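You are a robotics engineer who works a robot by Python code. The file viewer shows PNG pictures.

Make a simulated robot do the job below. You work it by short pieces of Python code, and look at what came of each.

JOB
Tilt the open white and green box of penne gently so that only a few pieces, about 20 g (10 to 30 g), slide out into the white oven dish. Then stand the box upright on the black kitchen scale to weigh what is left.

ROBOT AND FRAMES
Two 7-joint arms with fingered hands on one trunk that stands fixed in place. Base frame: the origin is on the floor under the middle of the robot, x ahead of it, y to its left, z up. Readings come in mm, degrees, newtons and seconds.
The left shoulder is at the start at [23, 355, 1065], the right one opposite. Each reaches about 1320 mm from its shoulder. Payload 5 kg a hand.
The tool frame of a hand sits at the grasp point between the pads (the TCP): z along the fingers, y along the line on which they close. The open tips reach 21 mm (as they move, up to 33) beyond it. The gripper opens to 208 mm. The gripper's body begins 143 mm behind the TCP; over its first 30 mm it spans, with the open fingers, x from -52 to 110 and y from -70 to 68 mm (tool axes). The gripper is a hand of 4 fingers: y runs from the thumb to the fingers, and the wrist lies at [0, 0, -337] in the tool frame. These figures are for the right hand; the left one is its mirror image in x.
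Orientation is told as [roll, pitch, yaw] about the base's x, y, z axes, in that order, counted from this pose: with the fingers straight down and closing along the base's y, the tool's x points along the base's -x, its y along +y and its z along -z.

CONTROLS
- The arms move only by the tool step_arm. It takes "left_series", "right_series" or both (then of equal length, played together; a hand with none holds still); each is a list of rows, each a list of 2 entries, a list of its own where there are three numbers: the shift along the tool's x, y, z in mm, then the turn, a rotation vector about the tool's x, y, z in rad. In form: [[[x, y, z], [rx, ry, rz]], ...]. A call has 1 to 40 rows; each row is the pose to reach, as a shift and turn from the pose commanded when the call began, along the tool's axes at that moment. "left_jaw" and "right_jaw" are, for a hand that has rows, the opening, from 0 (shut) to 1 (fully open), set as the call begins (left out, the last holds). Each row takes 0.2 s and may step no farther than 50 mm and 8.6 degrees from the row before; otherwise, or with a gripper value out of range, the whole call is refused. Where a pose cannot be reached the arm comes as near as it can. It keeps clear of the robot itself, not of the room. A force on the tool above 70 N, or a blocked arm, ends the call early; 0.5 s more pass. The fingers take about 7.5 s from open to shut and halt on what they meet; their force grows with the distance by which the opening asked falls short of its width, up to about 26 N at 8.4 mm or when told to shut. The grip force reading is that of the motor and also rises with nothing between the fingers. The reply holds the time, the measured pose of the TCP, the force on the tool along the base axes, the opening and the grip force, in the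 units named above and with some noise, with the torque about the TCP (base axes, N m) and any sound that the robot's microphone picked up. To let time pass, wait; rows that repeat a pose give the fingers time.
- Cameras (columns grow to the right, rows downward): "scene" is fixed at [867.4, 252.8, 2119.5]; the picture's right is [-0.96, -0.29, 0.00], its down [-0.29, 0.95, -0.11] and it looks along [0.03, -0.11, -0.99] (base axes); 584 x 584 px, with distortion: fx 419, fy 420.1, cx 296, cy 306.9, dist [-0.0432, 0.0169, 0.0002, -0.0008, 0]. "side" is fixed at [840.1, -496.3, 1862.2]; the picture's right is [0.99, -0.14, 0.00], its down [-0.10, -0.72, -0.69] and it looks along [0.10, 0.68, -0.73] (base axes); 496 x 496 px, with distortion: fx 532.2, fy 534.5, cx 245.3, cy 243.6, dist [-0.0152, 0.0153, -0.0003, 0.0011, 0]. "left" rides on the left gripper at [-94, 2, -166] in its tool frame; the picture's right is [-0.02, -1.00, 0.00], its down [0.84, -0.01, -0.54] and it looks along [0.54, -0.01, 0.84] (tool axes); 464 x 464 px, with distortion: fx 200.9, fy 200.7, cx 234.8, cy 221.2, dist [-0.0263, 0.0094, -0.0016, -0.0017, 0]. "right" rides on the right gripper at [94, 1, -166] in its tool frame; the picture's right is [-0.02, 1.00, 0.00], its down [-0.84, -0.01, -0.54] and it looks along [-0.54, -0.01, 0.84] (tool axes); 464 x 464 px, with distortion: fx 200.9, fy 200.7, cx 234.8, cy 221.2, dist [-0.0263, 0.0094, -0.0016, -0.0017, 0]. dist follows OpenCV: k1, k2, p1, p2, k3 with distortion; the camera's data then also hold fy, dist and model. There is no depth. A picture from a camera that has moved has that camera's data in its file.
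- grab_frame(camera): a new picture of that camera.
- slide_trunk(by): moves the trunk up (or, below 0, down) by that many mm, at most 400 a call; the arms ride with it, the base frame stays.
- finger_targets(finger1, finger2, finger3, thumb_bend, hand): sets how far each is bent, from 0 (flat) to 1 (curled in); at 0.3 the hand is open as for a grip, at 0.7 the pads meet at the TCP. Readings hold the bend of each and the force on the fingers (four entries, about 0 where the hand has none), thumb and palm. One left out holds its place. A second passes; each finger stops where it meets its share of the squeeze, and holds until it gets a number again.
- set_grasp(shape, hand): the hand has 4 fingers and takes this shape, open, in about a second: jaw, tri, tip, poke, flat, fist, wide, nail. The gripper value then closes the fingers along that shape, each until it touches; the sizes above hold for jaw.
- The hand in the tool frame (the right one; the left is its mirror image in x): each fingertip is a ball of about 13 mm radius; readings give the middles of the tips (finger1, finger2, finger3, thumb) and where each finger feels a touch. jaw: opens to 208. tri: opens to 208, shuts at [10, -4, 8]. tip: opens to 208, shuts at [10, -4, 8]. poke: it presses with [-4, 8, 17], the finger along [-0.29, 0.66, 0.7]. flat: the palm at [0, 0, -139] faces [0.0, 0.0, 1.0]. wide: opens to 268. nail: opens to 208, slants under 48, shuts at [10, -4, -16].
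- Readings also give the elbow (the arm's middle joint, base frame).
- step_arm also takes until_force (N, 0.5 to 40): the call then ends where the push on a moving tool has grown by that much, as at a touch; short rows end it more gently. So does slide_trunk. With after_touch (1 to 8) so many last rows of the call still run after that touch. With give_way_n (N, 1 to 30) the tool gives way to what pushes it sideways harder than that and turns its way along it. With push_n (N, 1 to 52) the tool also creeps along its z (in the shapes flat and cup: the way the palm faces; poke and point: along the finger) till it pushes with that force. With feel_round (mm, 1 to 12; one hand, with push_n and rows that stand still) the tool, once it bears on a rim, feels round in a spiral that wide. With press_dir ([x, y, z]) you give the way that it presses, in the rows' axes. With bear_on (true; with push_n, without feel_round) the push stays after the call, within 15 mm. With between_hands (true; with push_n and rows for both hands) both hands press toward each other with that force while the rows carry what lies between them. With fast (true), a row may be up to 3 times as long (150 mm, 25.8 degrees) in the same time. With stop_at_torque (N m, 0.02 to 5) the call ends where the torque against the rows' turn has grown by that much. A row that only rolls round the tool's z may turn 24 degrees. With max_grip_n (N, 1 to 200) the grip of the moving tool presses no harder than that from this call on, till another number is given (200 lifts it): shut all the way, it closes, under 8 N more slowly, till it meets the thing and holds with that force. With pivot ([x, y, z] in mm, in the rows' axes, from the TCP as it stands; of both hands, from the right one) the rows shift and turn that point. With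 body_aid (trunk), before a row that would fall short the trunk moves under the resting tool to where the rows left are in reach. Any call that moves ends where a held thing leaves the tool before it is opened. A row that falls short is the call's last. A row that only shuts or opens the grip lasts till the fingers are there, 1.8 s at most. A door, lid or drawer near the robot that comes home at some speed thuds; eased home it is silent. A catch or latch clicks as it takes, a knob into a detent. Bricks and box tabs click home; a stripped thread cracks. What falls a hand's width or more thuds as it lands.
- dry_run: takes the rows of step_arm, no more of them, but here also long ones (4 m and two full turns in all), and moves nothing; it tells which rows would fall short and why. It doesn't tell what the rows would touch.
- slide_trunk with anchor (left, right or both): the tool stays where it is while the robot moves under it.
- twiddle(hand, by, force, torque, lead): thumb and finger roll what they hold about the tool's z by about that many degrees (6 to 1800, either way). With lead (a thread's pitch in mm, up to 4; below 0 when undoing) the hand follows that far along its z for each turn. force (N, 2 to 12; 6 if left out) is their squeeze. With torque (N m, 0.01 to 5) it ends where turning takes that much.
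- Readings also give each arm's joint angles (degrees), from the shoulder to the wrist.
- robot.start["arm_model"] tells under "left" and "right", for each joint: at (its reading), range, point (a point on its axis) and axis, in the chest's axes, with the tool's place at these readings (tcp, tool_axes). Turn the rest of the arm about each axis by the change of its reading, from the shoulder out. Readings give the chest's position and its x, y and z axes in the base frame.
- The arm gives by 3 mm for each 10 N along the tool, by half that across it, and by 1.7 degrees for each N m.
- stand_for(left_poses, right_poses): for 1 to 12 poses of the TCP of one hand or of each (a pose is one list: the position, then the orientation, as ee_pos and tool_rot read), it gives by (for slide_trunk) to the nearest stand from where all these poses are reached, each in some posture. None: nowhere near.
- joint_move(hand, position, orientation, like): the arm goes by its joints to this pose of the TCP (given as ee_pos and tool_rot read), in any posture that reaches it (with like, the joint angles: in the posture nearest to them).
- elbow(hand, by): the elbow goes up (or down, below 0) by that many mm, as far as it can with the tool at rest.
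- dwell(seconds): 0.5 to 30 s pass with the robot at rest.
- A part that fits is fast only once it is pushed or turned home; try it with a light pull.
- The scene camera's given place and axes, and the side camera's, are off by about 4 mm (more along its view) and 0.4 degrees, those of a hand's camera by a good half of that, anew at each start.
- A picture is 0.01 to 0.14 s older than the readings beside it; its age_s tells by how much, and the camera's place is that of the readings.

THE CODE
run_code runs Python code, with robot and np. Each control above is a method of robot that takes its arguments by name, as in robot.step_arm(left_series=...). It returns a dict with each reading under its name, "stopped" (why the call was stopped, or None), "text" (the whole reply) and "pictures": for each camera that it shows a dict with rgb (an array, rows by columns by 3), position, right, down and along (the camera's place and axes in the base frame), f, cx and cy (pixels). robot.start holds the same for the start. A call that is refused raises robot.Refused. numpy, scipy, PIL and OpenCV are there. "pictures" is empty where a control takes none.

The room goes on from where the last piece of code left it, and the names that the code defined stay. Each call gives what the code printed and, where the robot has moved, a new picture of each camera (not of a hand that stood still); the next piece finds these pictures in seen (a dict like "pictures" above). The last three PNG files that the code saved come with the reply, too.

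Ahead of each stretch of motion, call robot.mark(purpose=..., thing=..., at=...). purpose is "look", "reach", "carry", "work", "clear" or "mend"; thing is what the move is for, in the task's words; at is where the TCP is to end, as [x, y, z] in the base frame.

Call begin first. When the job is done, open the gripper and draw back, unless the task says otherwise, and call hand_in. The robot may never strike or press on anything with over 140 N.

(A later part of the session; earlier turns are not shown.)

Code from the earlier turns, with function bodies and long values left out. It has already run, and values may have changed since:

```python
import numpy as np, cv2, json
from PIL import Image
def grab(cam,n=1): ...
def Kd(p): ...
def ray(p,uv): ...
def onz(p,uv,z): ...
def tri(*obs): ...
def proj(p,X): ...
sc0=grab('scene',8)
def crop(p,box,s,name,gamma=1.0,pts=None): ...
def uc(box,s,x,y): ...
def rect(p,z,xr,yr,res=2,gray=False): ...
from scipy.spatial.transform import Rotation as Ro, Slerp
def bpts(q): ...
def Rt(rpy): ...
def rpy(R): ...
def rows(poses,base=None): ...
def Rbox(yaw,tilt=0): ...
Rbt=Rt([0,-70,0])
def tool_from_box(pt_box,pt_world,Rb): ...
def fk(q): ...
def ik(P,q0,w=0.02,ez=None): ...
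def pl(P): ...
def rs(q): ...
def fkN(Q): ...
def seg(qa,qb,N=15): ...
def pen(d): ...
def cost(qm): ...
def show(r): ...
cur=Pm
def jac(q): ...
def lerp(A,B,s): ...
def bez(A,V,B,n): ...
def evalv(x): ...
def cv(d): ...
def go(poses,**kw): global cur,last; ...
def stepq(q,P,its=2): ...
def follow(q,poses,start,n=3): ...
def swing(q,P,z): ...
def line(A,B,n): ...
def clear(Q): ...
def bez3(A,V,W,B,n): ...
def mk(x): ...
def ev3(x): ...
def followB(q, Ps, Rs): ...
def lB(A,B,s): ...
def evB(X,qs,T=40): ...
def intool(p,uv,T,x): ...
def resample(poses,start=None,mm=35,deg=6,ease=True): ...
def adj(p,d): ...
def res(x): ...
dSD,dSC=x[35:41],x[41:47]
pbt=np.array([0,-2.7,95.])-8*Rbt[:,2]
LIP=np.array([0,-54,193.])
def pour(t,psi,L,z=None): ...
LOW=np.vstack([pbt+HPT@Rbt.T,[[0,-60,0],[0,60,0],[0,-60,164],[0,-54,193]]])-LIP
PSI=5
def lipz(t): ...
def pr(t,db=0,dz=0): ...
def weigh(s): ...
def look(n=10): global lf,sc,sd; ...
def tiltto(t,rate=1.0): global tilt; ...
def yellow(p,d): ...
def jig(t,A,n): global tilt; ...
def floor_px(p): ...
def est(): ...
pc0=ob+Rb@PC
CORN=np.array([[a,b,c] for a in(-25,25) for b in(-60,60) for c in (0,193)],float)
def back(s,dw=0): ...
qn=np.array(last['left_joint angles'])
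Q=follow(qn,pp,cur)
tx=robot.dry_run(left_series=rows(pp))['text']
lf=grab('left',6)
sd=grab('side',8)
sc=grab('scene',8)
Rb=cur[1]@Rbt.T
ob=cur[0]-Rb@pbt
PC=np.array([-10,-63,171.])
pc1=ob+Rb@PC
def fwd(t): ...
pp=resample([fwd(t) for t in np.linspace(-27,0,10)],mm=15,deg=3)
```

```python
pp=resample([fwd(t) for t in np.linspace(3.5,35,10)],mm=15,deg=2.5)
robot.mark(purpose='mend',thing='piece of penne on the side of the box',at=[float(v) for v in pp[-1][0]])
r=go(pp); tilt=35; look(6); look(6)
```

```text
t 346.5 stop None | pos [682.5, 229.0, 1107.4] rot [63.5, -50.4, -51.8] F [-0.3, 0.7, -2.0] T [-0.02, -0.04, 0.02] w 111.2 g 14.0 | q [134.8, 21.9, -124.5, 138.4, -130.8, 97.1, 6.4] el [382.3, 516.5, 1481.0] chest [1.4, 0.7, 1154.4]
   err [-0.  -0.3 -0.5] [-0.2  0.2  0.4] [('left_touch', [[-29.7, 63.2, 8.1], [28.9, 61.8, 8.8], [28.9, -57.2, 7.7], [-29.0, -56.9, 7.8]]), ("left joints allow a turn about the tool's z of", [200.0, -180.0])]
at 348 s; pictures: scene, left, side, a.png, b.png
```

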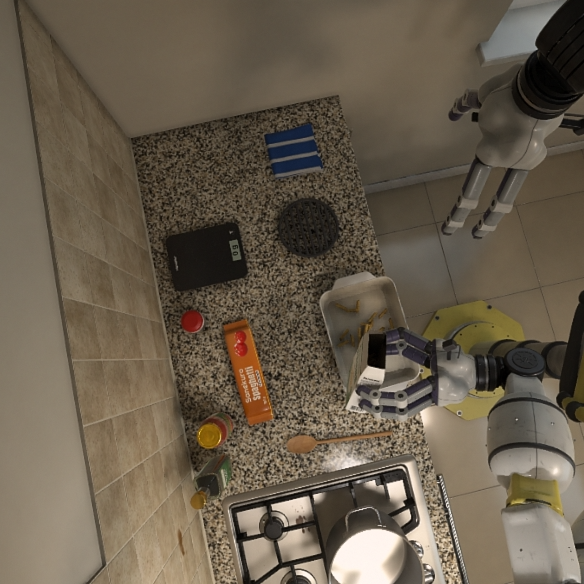

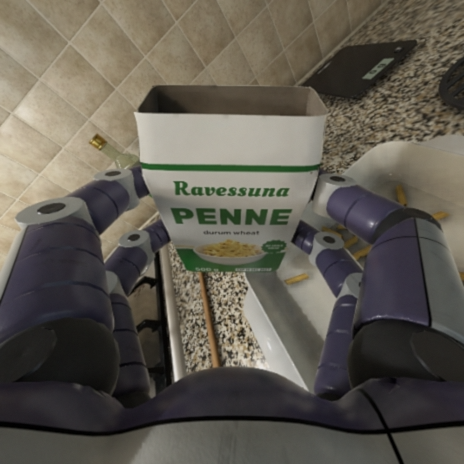

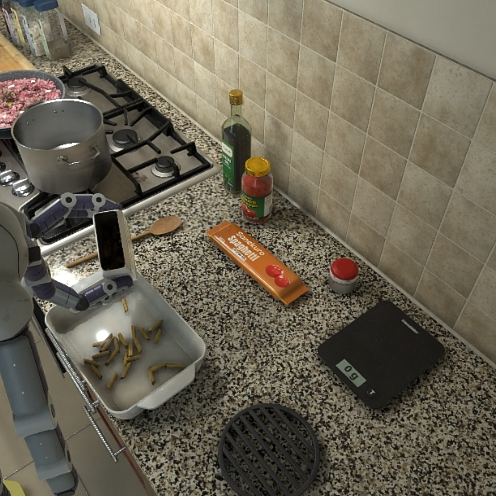

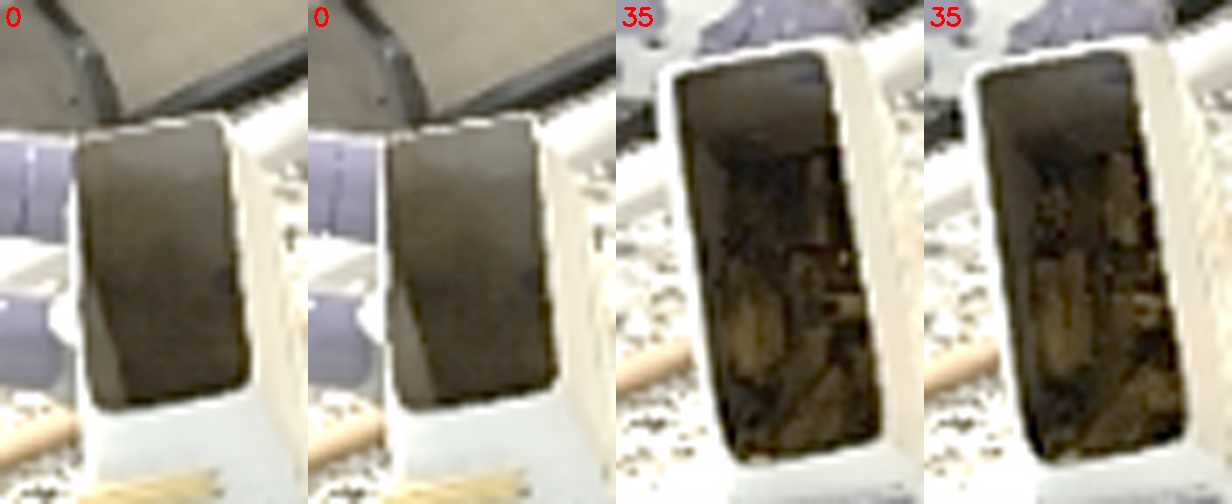

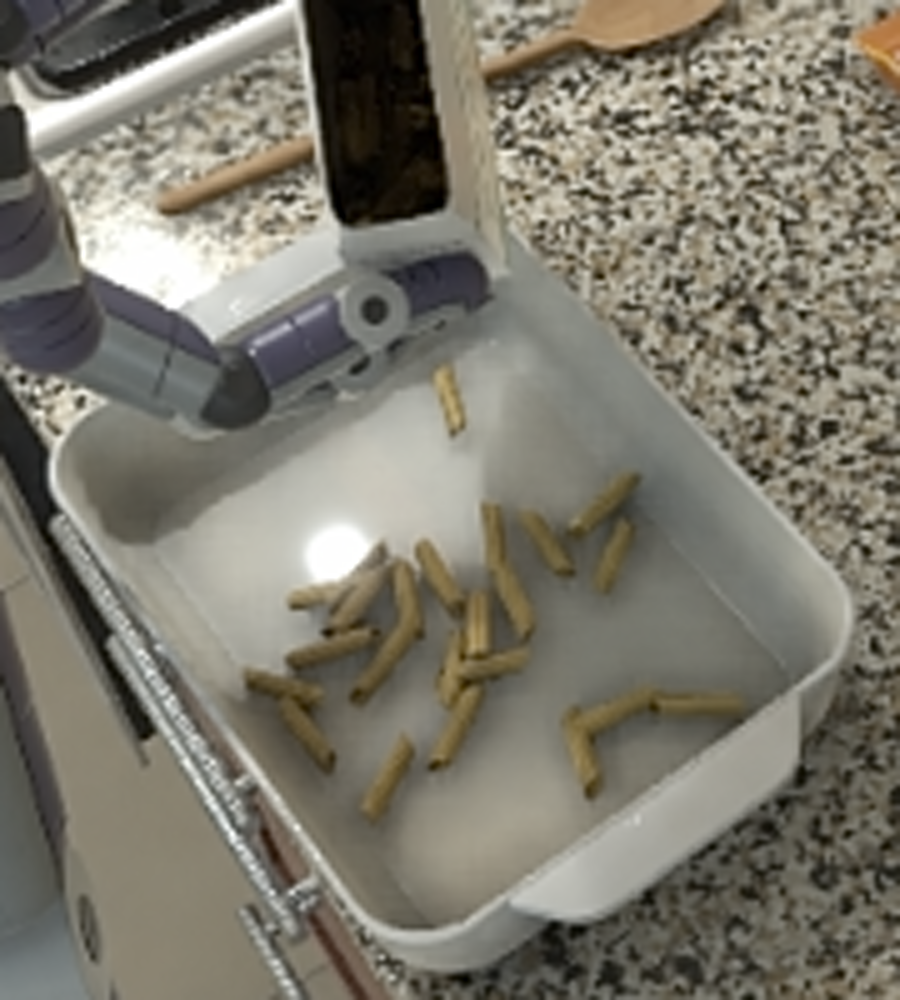

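```python
SP=np.array([1201,50,929.]); PS=2
ab=tool_from_box([0,0,0],SP+[0,0,14],Rbox(PS)); dn=tool_from_box([0,0,0],SP+[0,0,-8],Rbox(PS))
pp=resample(bez3(cur,tool_from_box([0,0,0],[800,190,1035],Rbox(4,0)),tool_from_box([0,0,0],SP+[-10,0,110],Rbox(PS)),ab,24),mm=26,deg=4)
qn=np.array(last['left_joint angles']); Q=follow(qn,pp+[dn],cur); print(len(pp),Q[-1].round(),clear(Q))
print([int(min((P[0]+(np.vstack([LOW+LIP,CORN])-pbt)@(P[1]@Rbt.T).T)[:,2])) for P in pp])
tx=robot.dry_run(left_series=rows(pp+[dn]))['text'];print(tx[:200])
if tx.startswith('every') and clear(Q)['arm']>140:
    robot.mark(purpose='carry',thing='box of penne',at=[float(v) for v in ab[0]-[0,0,14]])
    r=go(pp); sd=grab('side',6); sc=grab('scene',6); crop(sd,(300,210,470,420),5,'a.png',0.7); crop(sc,(145,200,285,340),6,'b.png',0.6)
```

```text
25 [ 101.    1. -118.   52. -139.   45.    0.] {'arm': 223, 'hand': 194, 'ez': 1234, 'lim': 6}
[995, 997, 1000, 1003, 1006, 1009, 1012, 1014, 1015, 1017, 1018, 1018, 1018, 1017, 1016, 1014, 1012, 1008, 1004, 998, 991, 980, 965, 951, 943]
every row is in reach
left fingertips at the last pose, as now bent (base frame): [[1208.0, 119.0, 1043.0], [1189.0, 119.0, 989.0], [1193.0, -20.0, 989.0], [1213.0, -20.0, 1043.0]]
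t 356.1 stop None | pos [1192.8, 48.0, 1041.3] rot [-0.3, -70.3, 2.4] F [-0.2, 0.5, -1.5] T [-0.03, 0.02, -0.06] w 111.5 g 13.9 | q [101.9, 1.7, -116.9, 52.1, -138.4, 45.1, -1.5] el [524.2, 334.4, 1243.8] chest [1.4, -0.0, 1155.6]
   err [-0.8  1.   0.6] [-0.1 -0.3  0.1] [('left_touch', [[-30.5, 61.7, 7.9], [28.4, 62.8, 9.5], [29.6, -57.2, 7.4], [-29.0, -56.5, 7.8]]), ("left joints allow a turn about the tool's z of", [180.0, -190.0])]
at 356 s; pictures: scene, left, side, a.png, b.png
```

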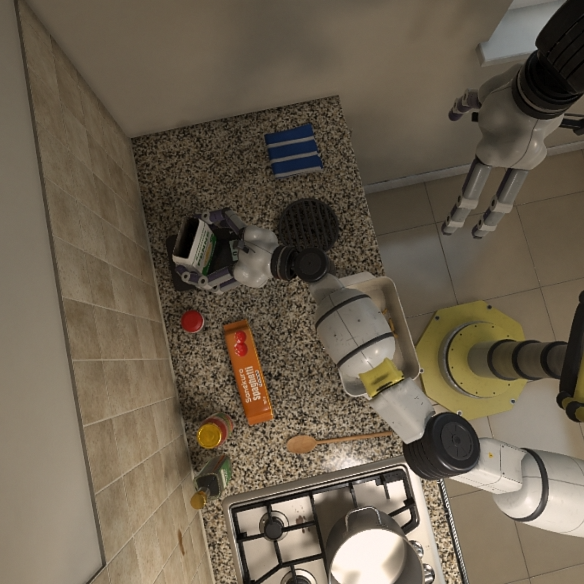

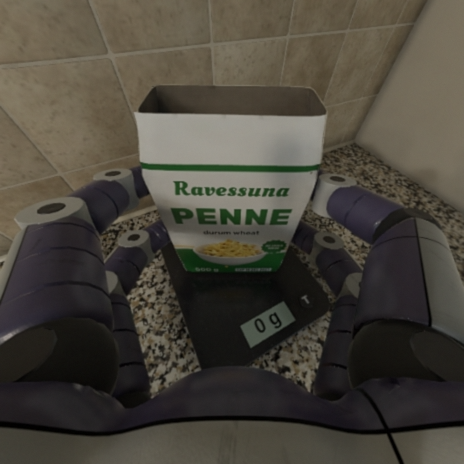

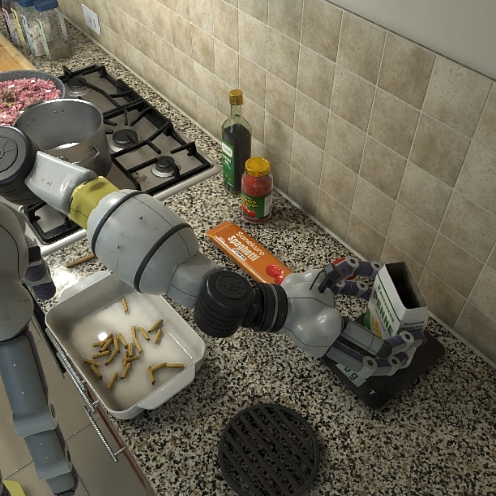

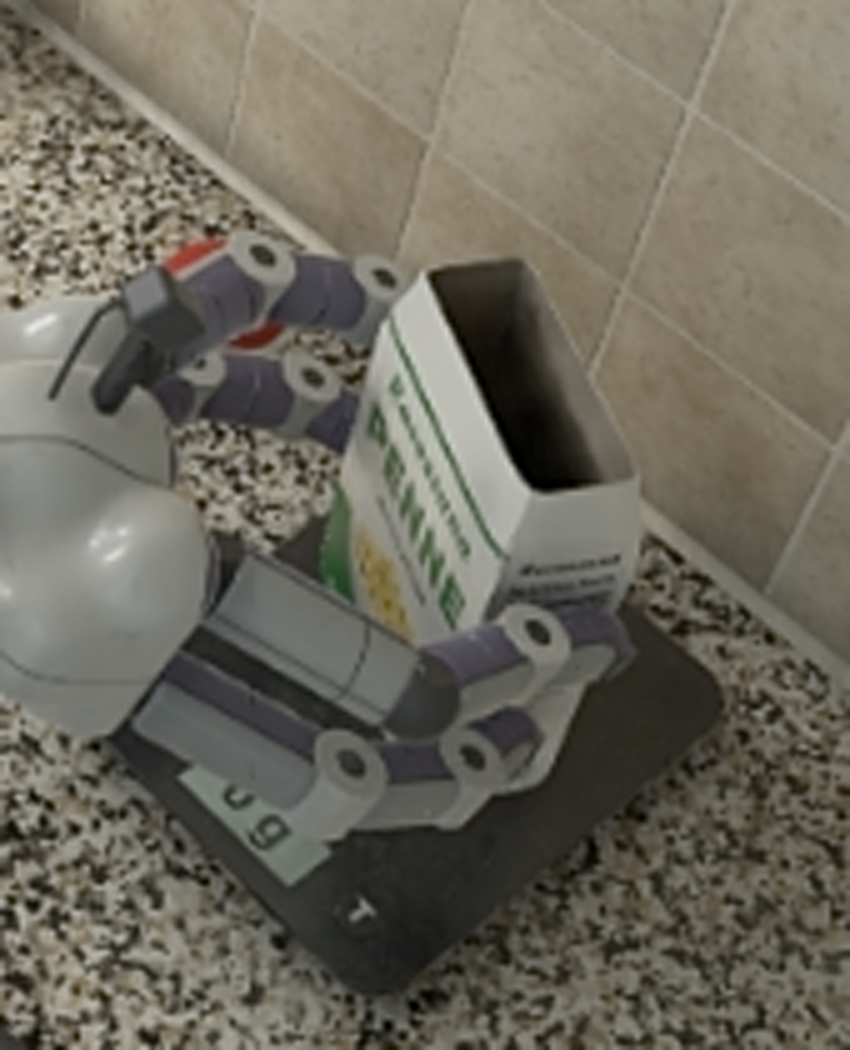

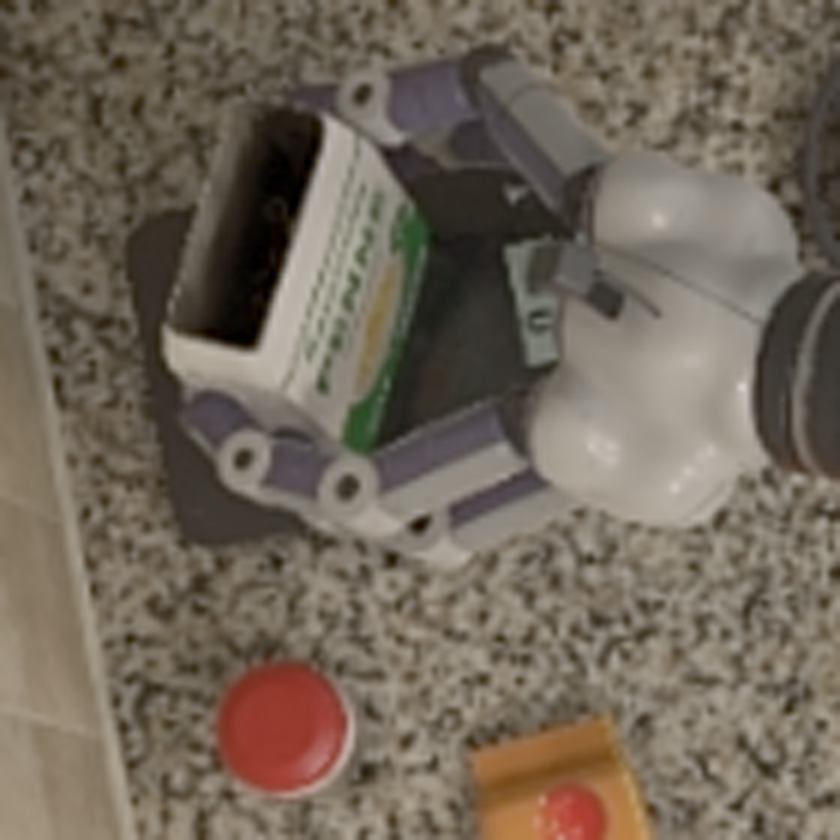

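```python
r=go(line(cur,dn,16),until_force=2.5)
```

```text
t: 361.7
left_ee_pos: [1193.1, 46.6, 1029.5]
left_tool_rot: [0.2, -70.1, 1.8]
left_wrist_force: [-0.7, -0.3, 0.9]
left_torque: [0.13, 0.03, 0.0]
left_width: 111.3
left_grasp_force: 13.4
left_shape: jaw
left_bend: [0.47, 0.47, 0.49, 0.49]
left_finger forces: [13.3, 13.5, 13.8, 0.0, 13.4, 0.1]
left_fingertips: [[-29.7, 71.9, 7.9], [29.3, 72.2, 7.6], [29.2, -66.7, 7.7], [-28.7, -67.5, 8.0]]
left_touch: [[-29.2, 61.8, 8.7], [29.2, 61.8, 9.1], [29.0, -57.2, 7.9], [-29.2, -57.2, 8.3]]
left_joint angles: [101.7, 1.4, -118.3, 52.1, -138.6, 44.7, -0.2]
left_elbow: [525.9, 335.7, 1240.0]
right_ee_pos: [649.3, -187.1, 1369.4]
right_tool_rot: [0.0, -0.1, 10.6]
right_wrist_force: [-0.3, -0.1, -0.5]
right_torque: [0.01, -0.01, -0.03]
right_width: 208.1
right_grasp_force: 0.0
right_shape: jaw
right_bend: [0.3, 0.3, 0.3, 0.3]
right_finger forces: [0.0, 0.0, 0.0, 0.0, 0.0, 0.0]
right_fingertips: [[29.7, 116.6, 8.3], [-29.5, 115.9, 9.0], [-29.0, -116.2, 8.9], [29.4, -117.4, 8.5]]
right_joint angles: [132.7, 21.3, -92.3, 68.5, 124.2, -115.6, -46.3]
right_elbow: [382.8, -506.6, 1485.5]
left joints allow a turn about the tool's z of: [180.0, -190.0]
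trunk travel left (down, up): [-534.0, 87.0]
chest position: [1.3, -0.0, 1155.1]
chest axes: [[1.0, 0.0, -0.0023], [0.0, 1.0, 0.0], [0.0023, 0.0, 1.0]]
stopped in row 11 (left hand): the force on the tool changed by as much as was asked; the commanded pose now lies on the row's line, as far along as the tool got
t 361.7 stop stopped in row 11 (left hand): the force on the tool changed by as much as was asked; the commanded pose now lies on the row's line, as far along as the tool got | pos [1193.1, 46.6, 1029.5] rot [0.2, -70.1, 1.8] F [-0.7, -0.3, 0.9] T [0.13, 0.03, 0.0] w 111.3 g 13.4 | q [101.7, 1.4, -118.3, 52.1, -138.6, 44.7, -0.2] el [525.9, 335.7, 1240.0] chest [1.3, -0.0, 1155.1]
   err [0. 0. 0.] [0. 0. 0.] [('left_touch', [[-29.2, 61.8, 8.7], [29.2, 61.8, 9.1], [29.0, -57.2, 7.9], [-29.2, -57.2, 8.3]]), ("left joints allow a turn about the tool's z of", [180.0, -190.0]), ('stopped in row 11 (left hand)', "the force on the tool changed by as much as was asked; the commanded pose now lies on the row's line, as far along as the tool got")]
at 362 s; pictures: scene, left, side
```

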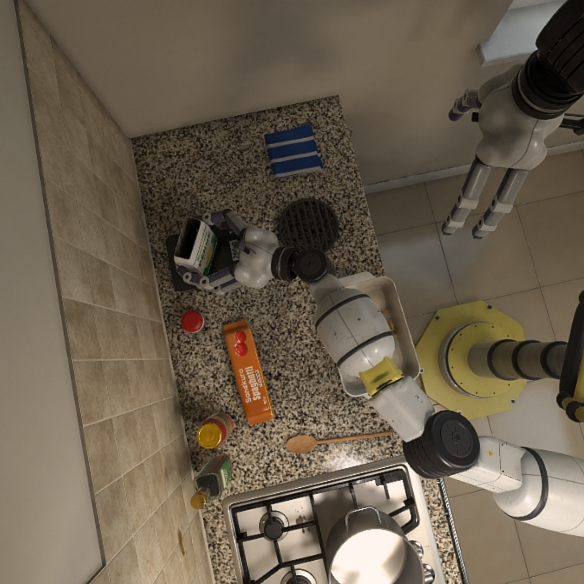

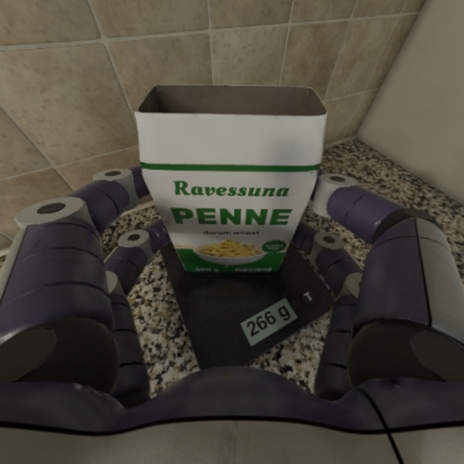

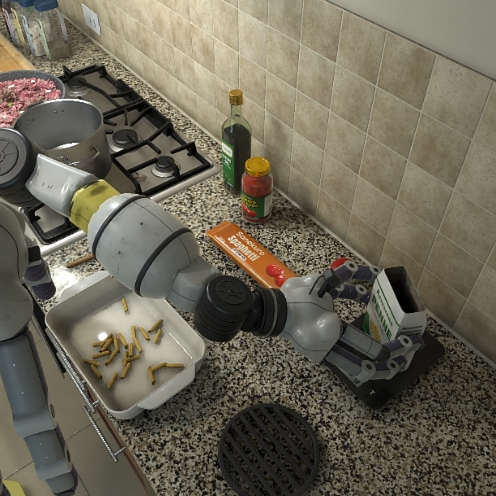

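```python
E=(cur[0]+[-190,60,130],cur[1])
robot.mark(purpose='clear',thing='box of penne',at=[float(v) for v in E[0]])
r=go([cur],left_jaw=0.76); print(r['left_finger forces'],r['left_fingertips'])
if r['left_width']>140:
    pp=resample(bez3(cur,(cur[0]-70*cur[1][:,2],cur[1]),(cur[0]-150*cur[1][:,2],cur[1]),E,12),mm=25); print(clear(follow(np.array(r['left_joint angles']),pp,cur)))
    r=go(pp)
sd=grab('side',8); sc=grab('scene',8); crop(sd,(300,250,470,420),5,'a.png',0.7); crop(sd,(35,255,215,425),5,'b.png',0.8)
d=np.abs(cv2.GaussianBlur(sc['avg']/sc['avg'].sum(2,keepdims=True).clip(60)-sc0['avg']/sc0['avg'].sum(2,keepdims=True).clip(60),(0,0),0.7)).sum(2)
Image.fromarray(cv2.resize(np.clip(d*1500,0,255).astype(np.uint8),None,fx=1.7,fy=1.7)).save('c.png')
```

```text
t 363.2 stop None | pos [1193.1, 46.7, 1029.4] rot [-0.3, -70.1, 2.2] F [-0.6, -0.4, 0.6] T [0.0, 0.01, 0.0] w 159.9 g 0.0 | q [101.7, 1.4, -118.2, 52.1, -138.7, 44.7, 0.0] el [525.9, 335.7, 1240.0] chest [1.3, -0.0, 1155.1]
   err [ 0.   0.1 -0.1] [-0.2 -0.  -0.1] [('left_mean force', [-0.07, 0.05, 0.2]), ('right_mean force', [0.09, 0.24, 0.09]), ("left joints allow a turn about the tool's z of", [180.0, -190.0])]
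[0.0, 0.0, 0.0, 0.0, 0.0, 0.0] [[-29.3, 91.7, 8.8], [28.9, 91.3, 9.2], [29.1, -92.0, 8.2], [-29.8, -91.7, 10.1]]
{'arm': 219, 'hand': 440, 'ez': 1246, 'lim': 23}
t 366.0 stop None | pos [1003.1, 108.0, 1159.8] rot [-0.5, -70.3, 2.2] F [0.2, 0.4, 0.3] T [0.0, -0.01, -0.01] w 159.3 g 0.0 | q [118.4, 20.1, -114.6, 93.9, -138.5, 63.3, 6.7] el [462.8, 498.6, 1373.7] chest [1.1, 0.2, 1156.0]
   err [0.  1.4 0.3] [-0.2 -0.2 -0.3] [("left joints allow a turn about the tool's z of", [200.0, -200.0])]
at 366 s; pictures: scene, left, side, a.png, b.png, c.png
```

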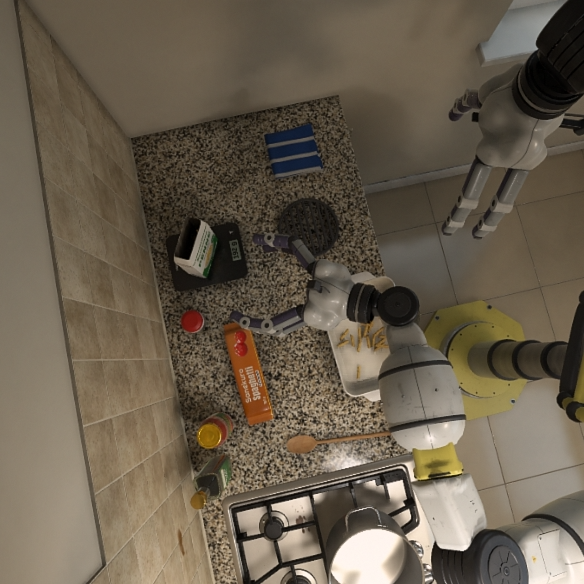

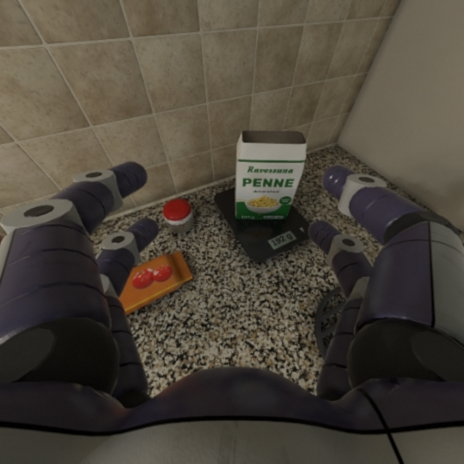

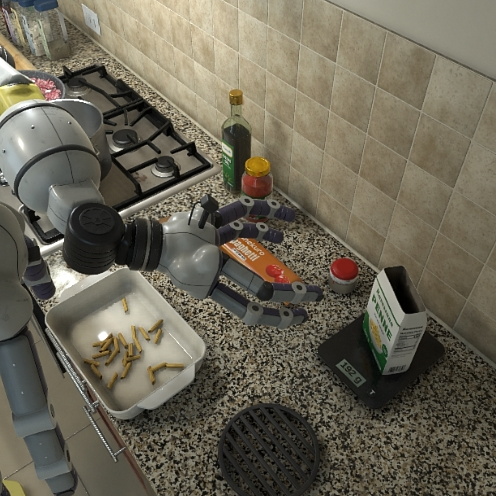

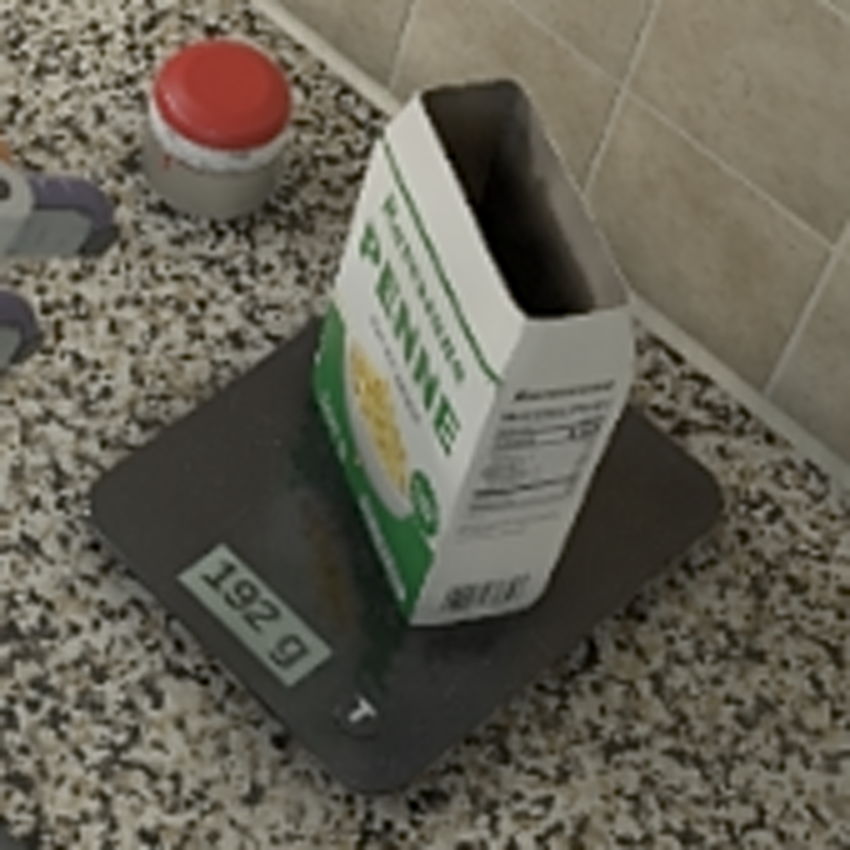

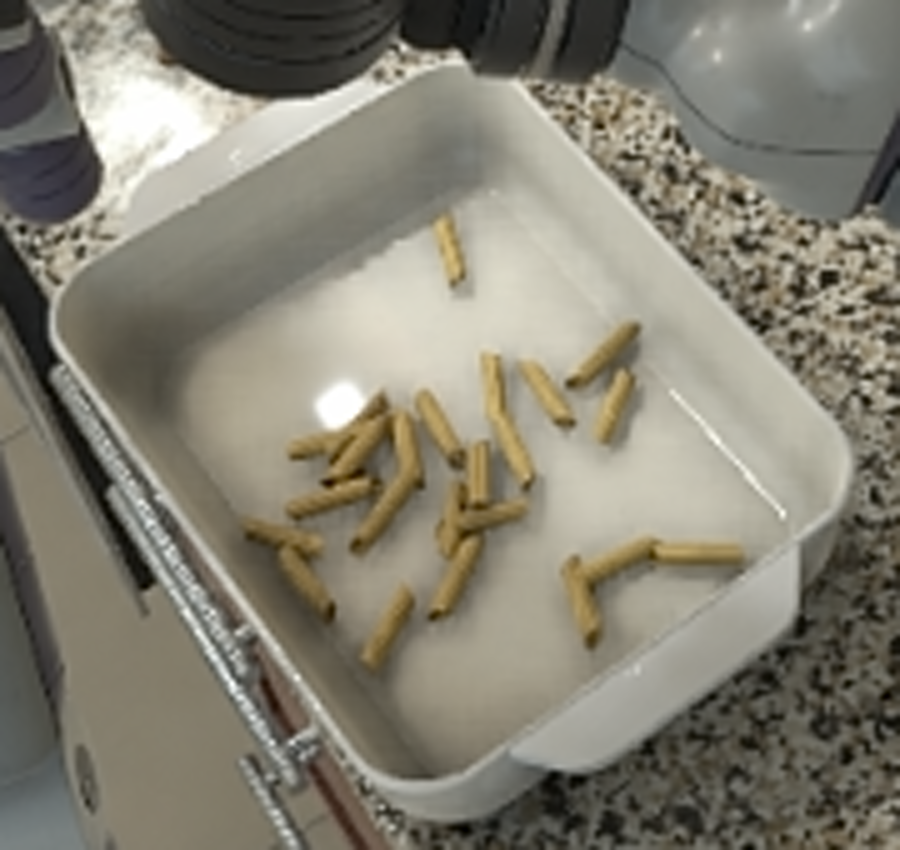

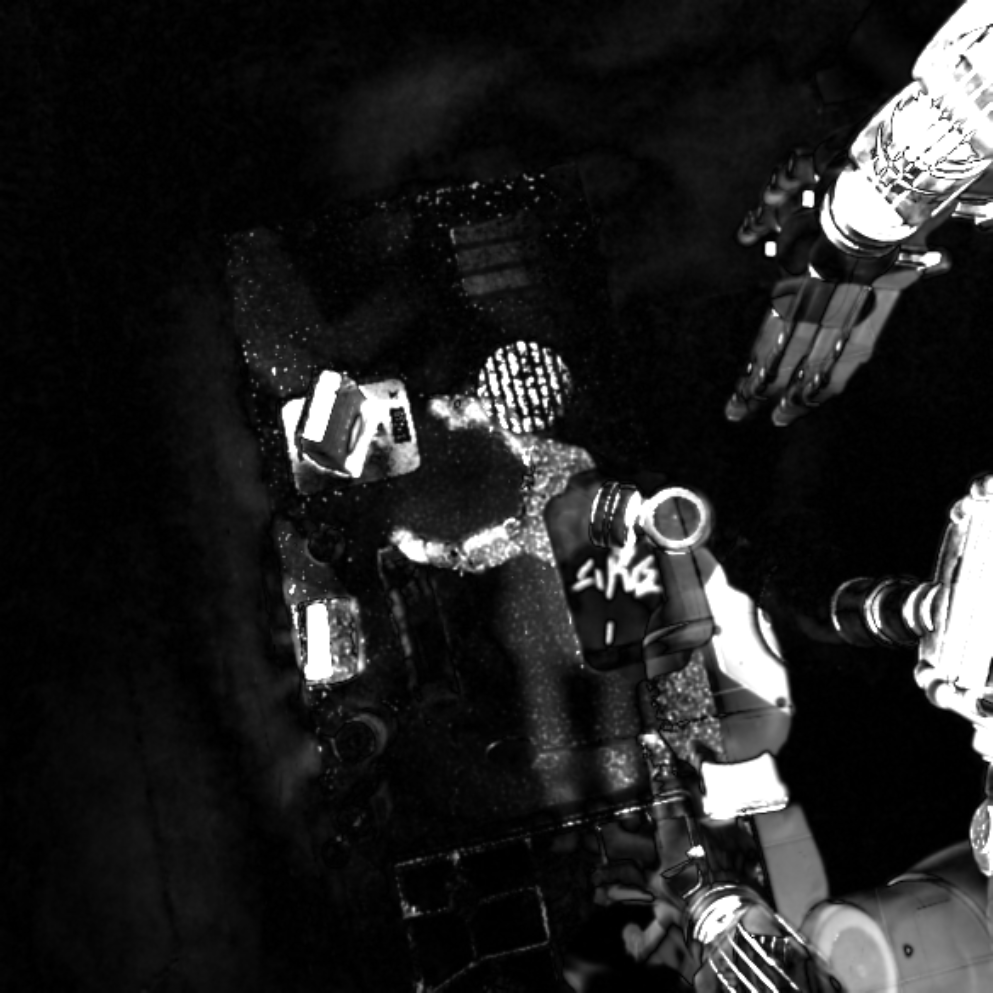

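Request:
hand_in()

```text
Handed in.
```

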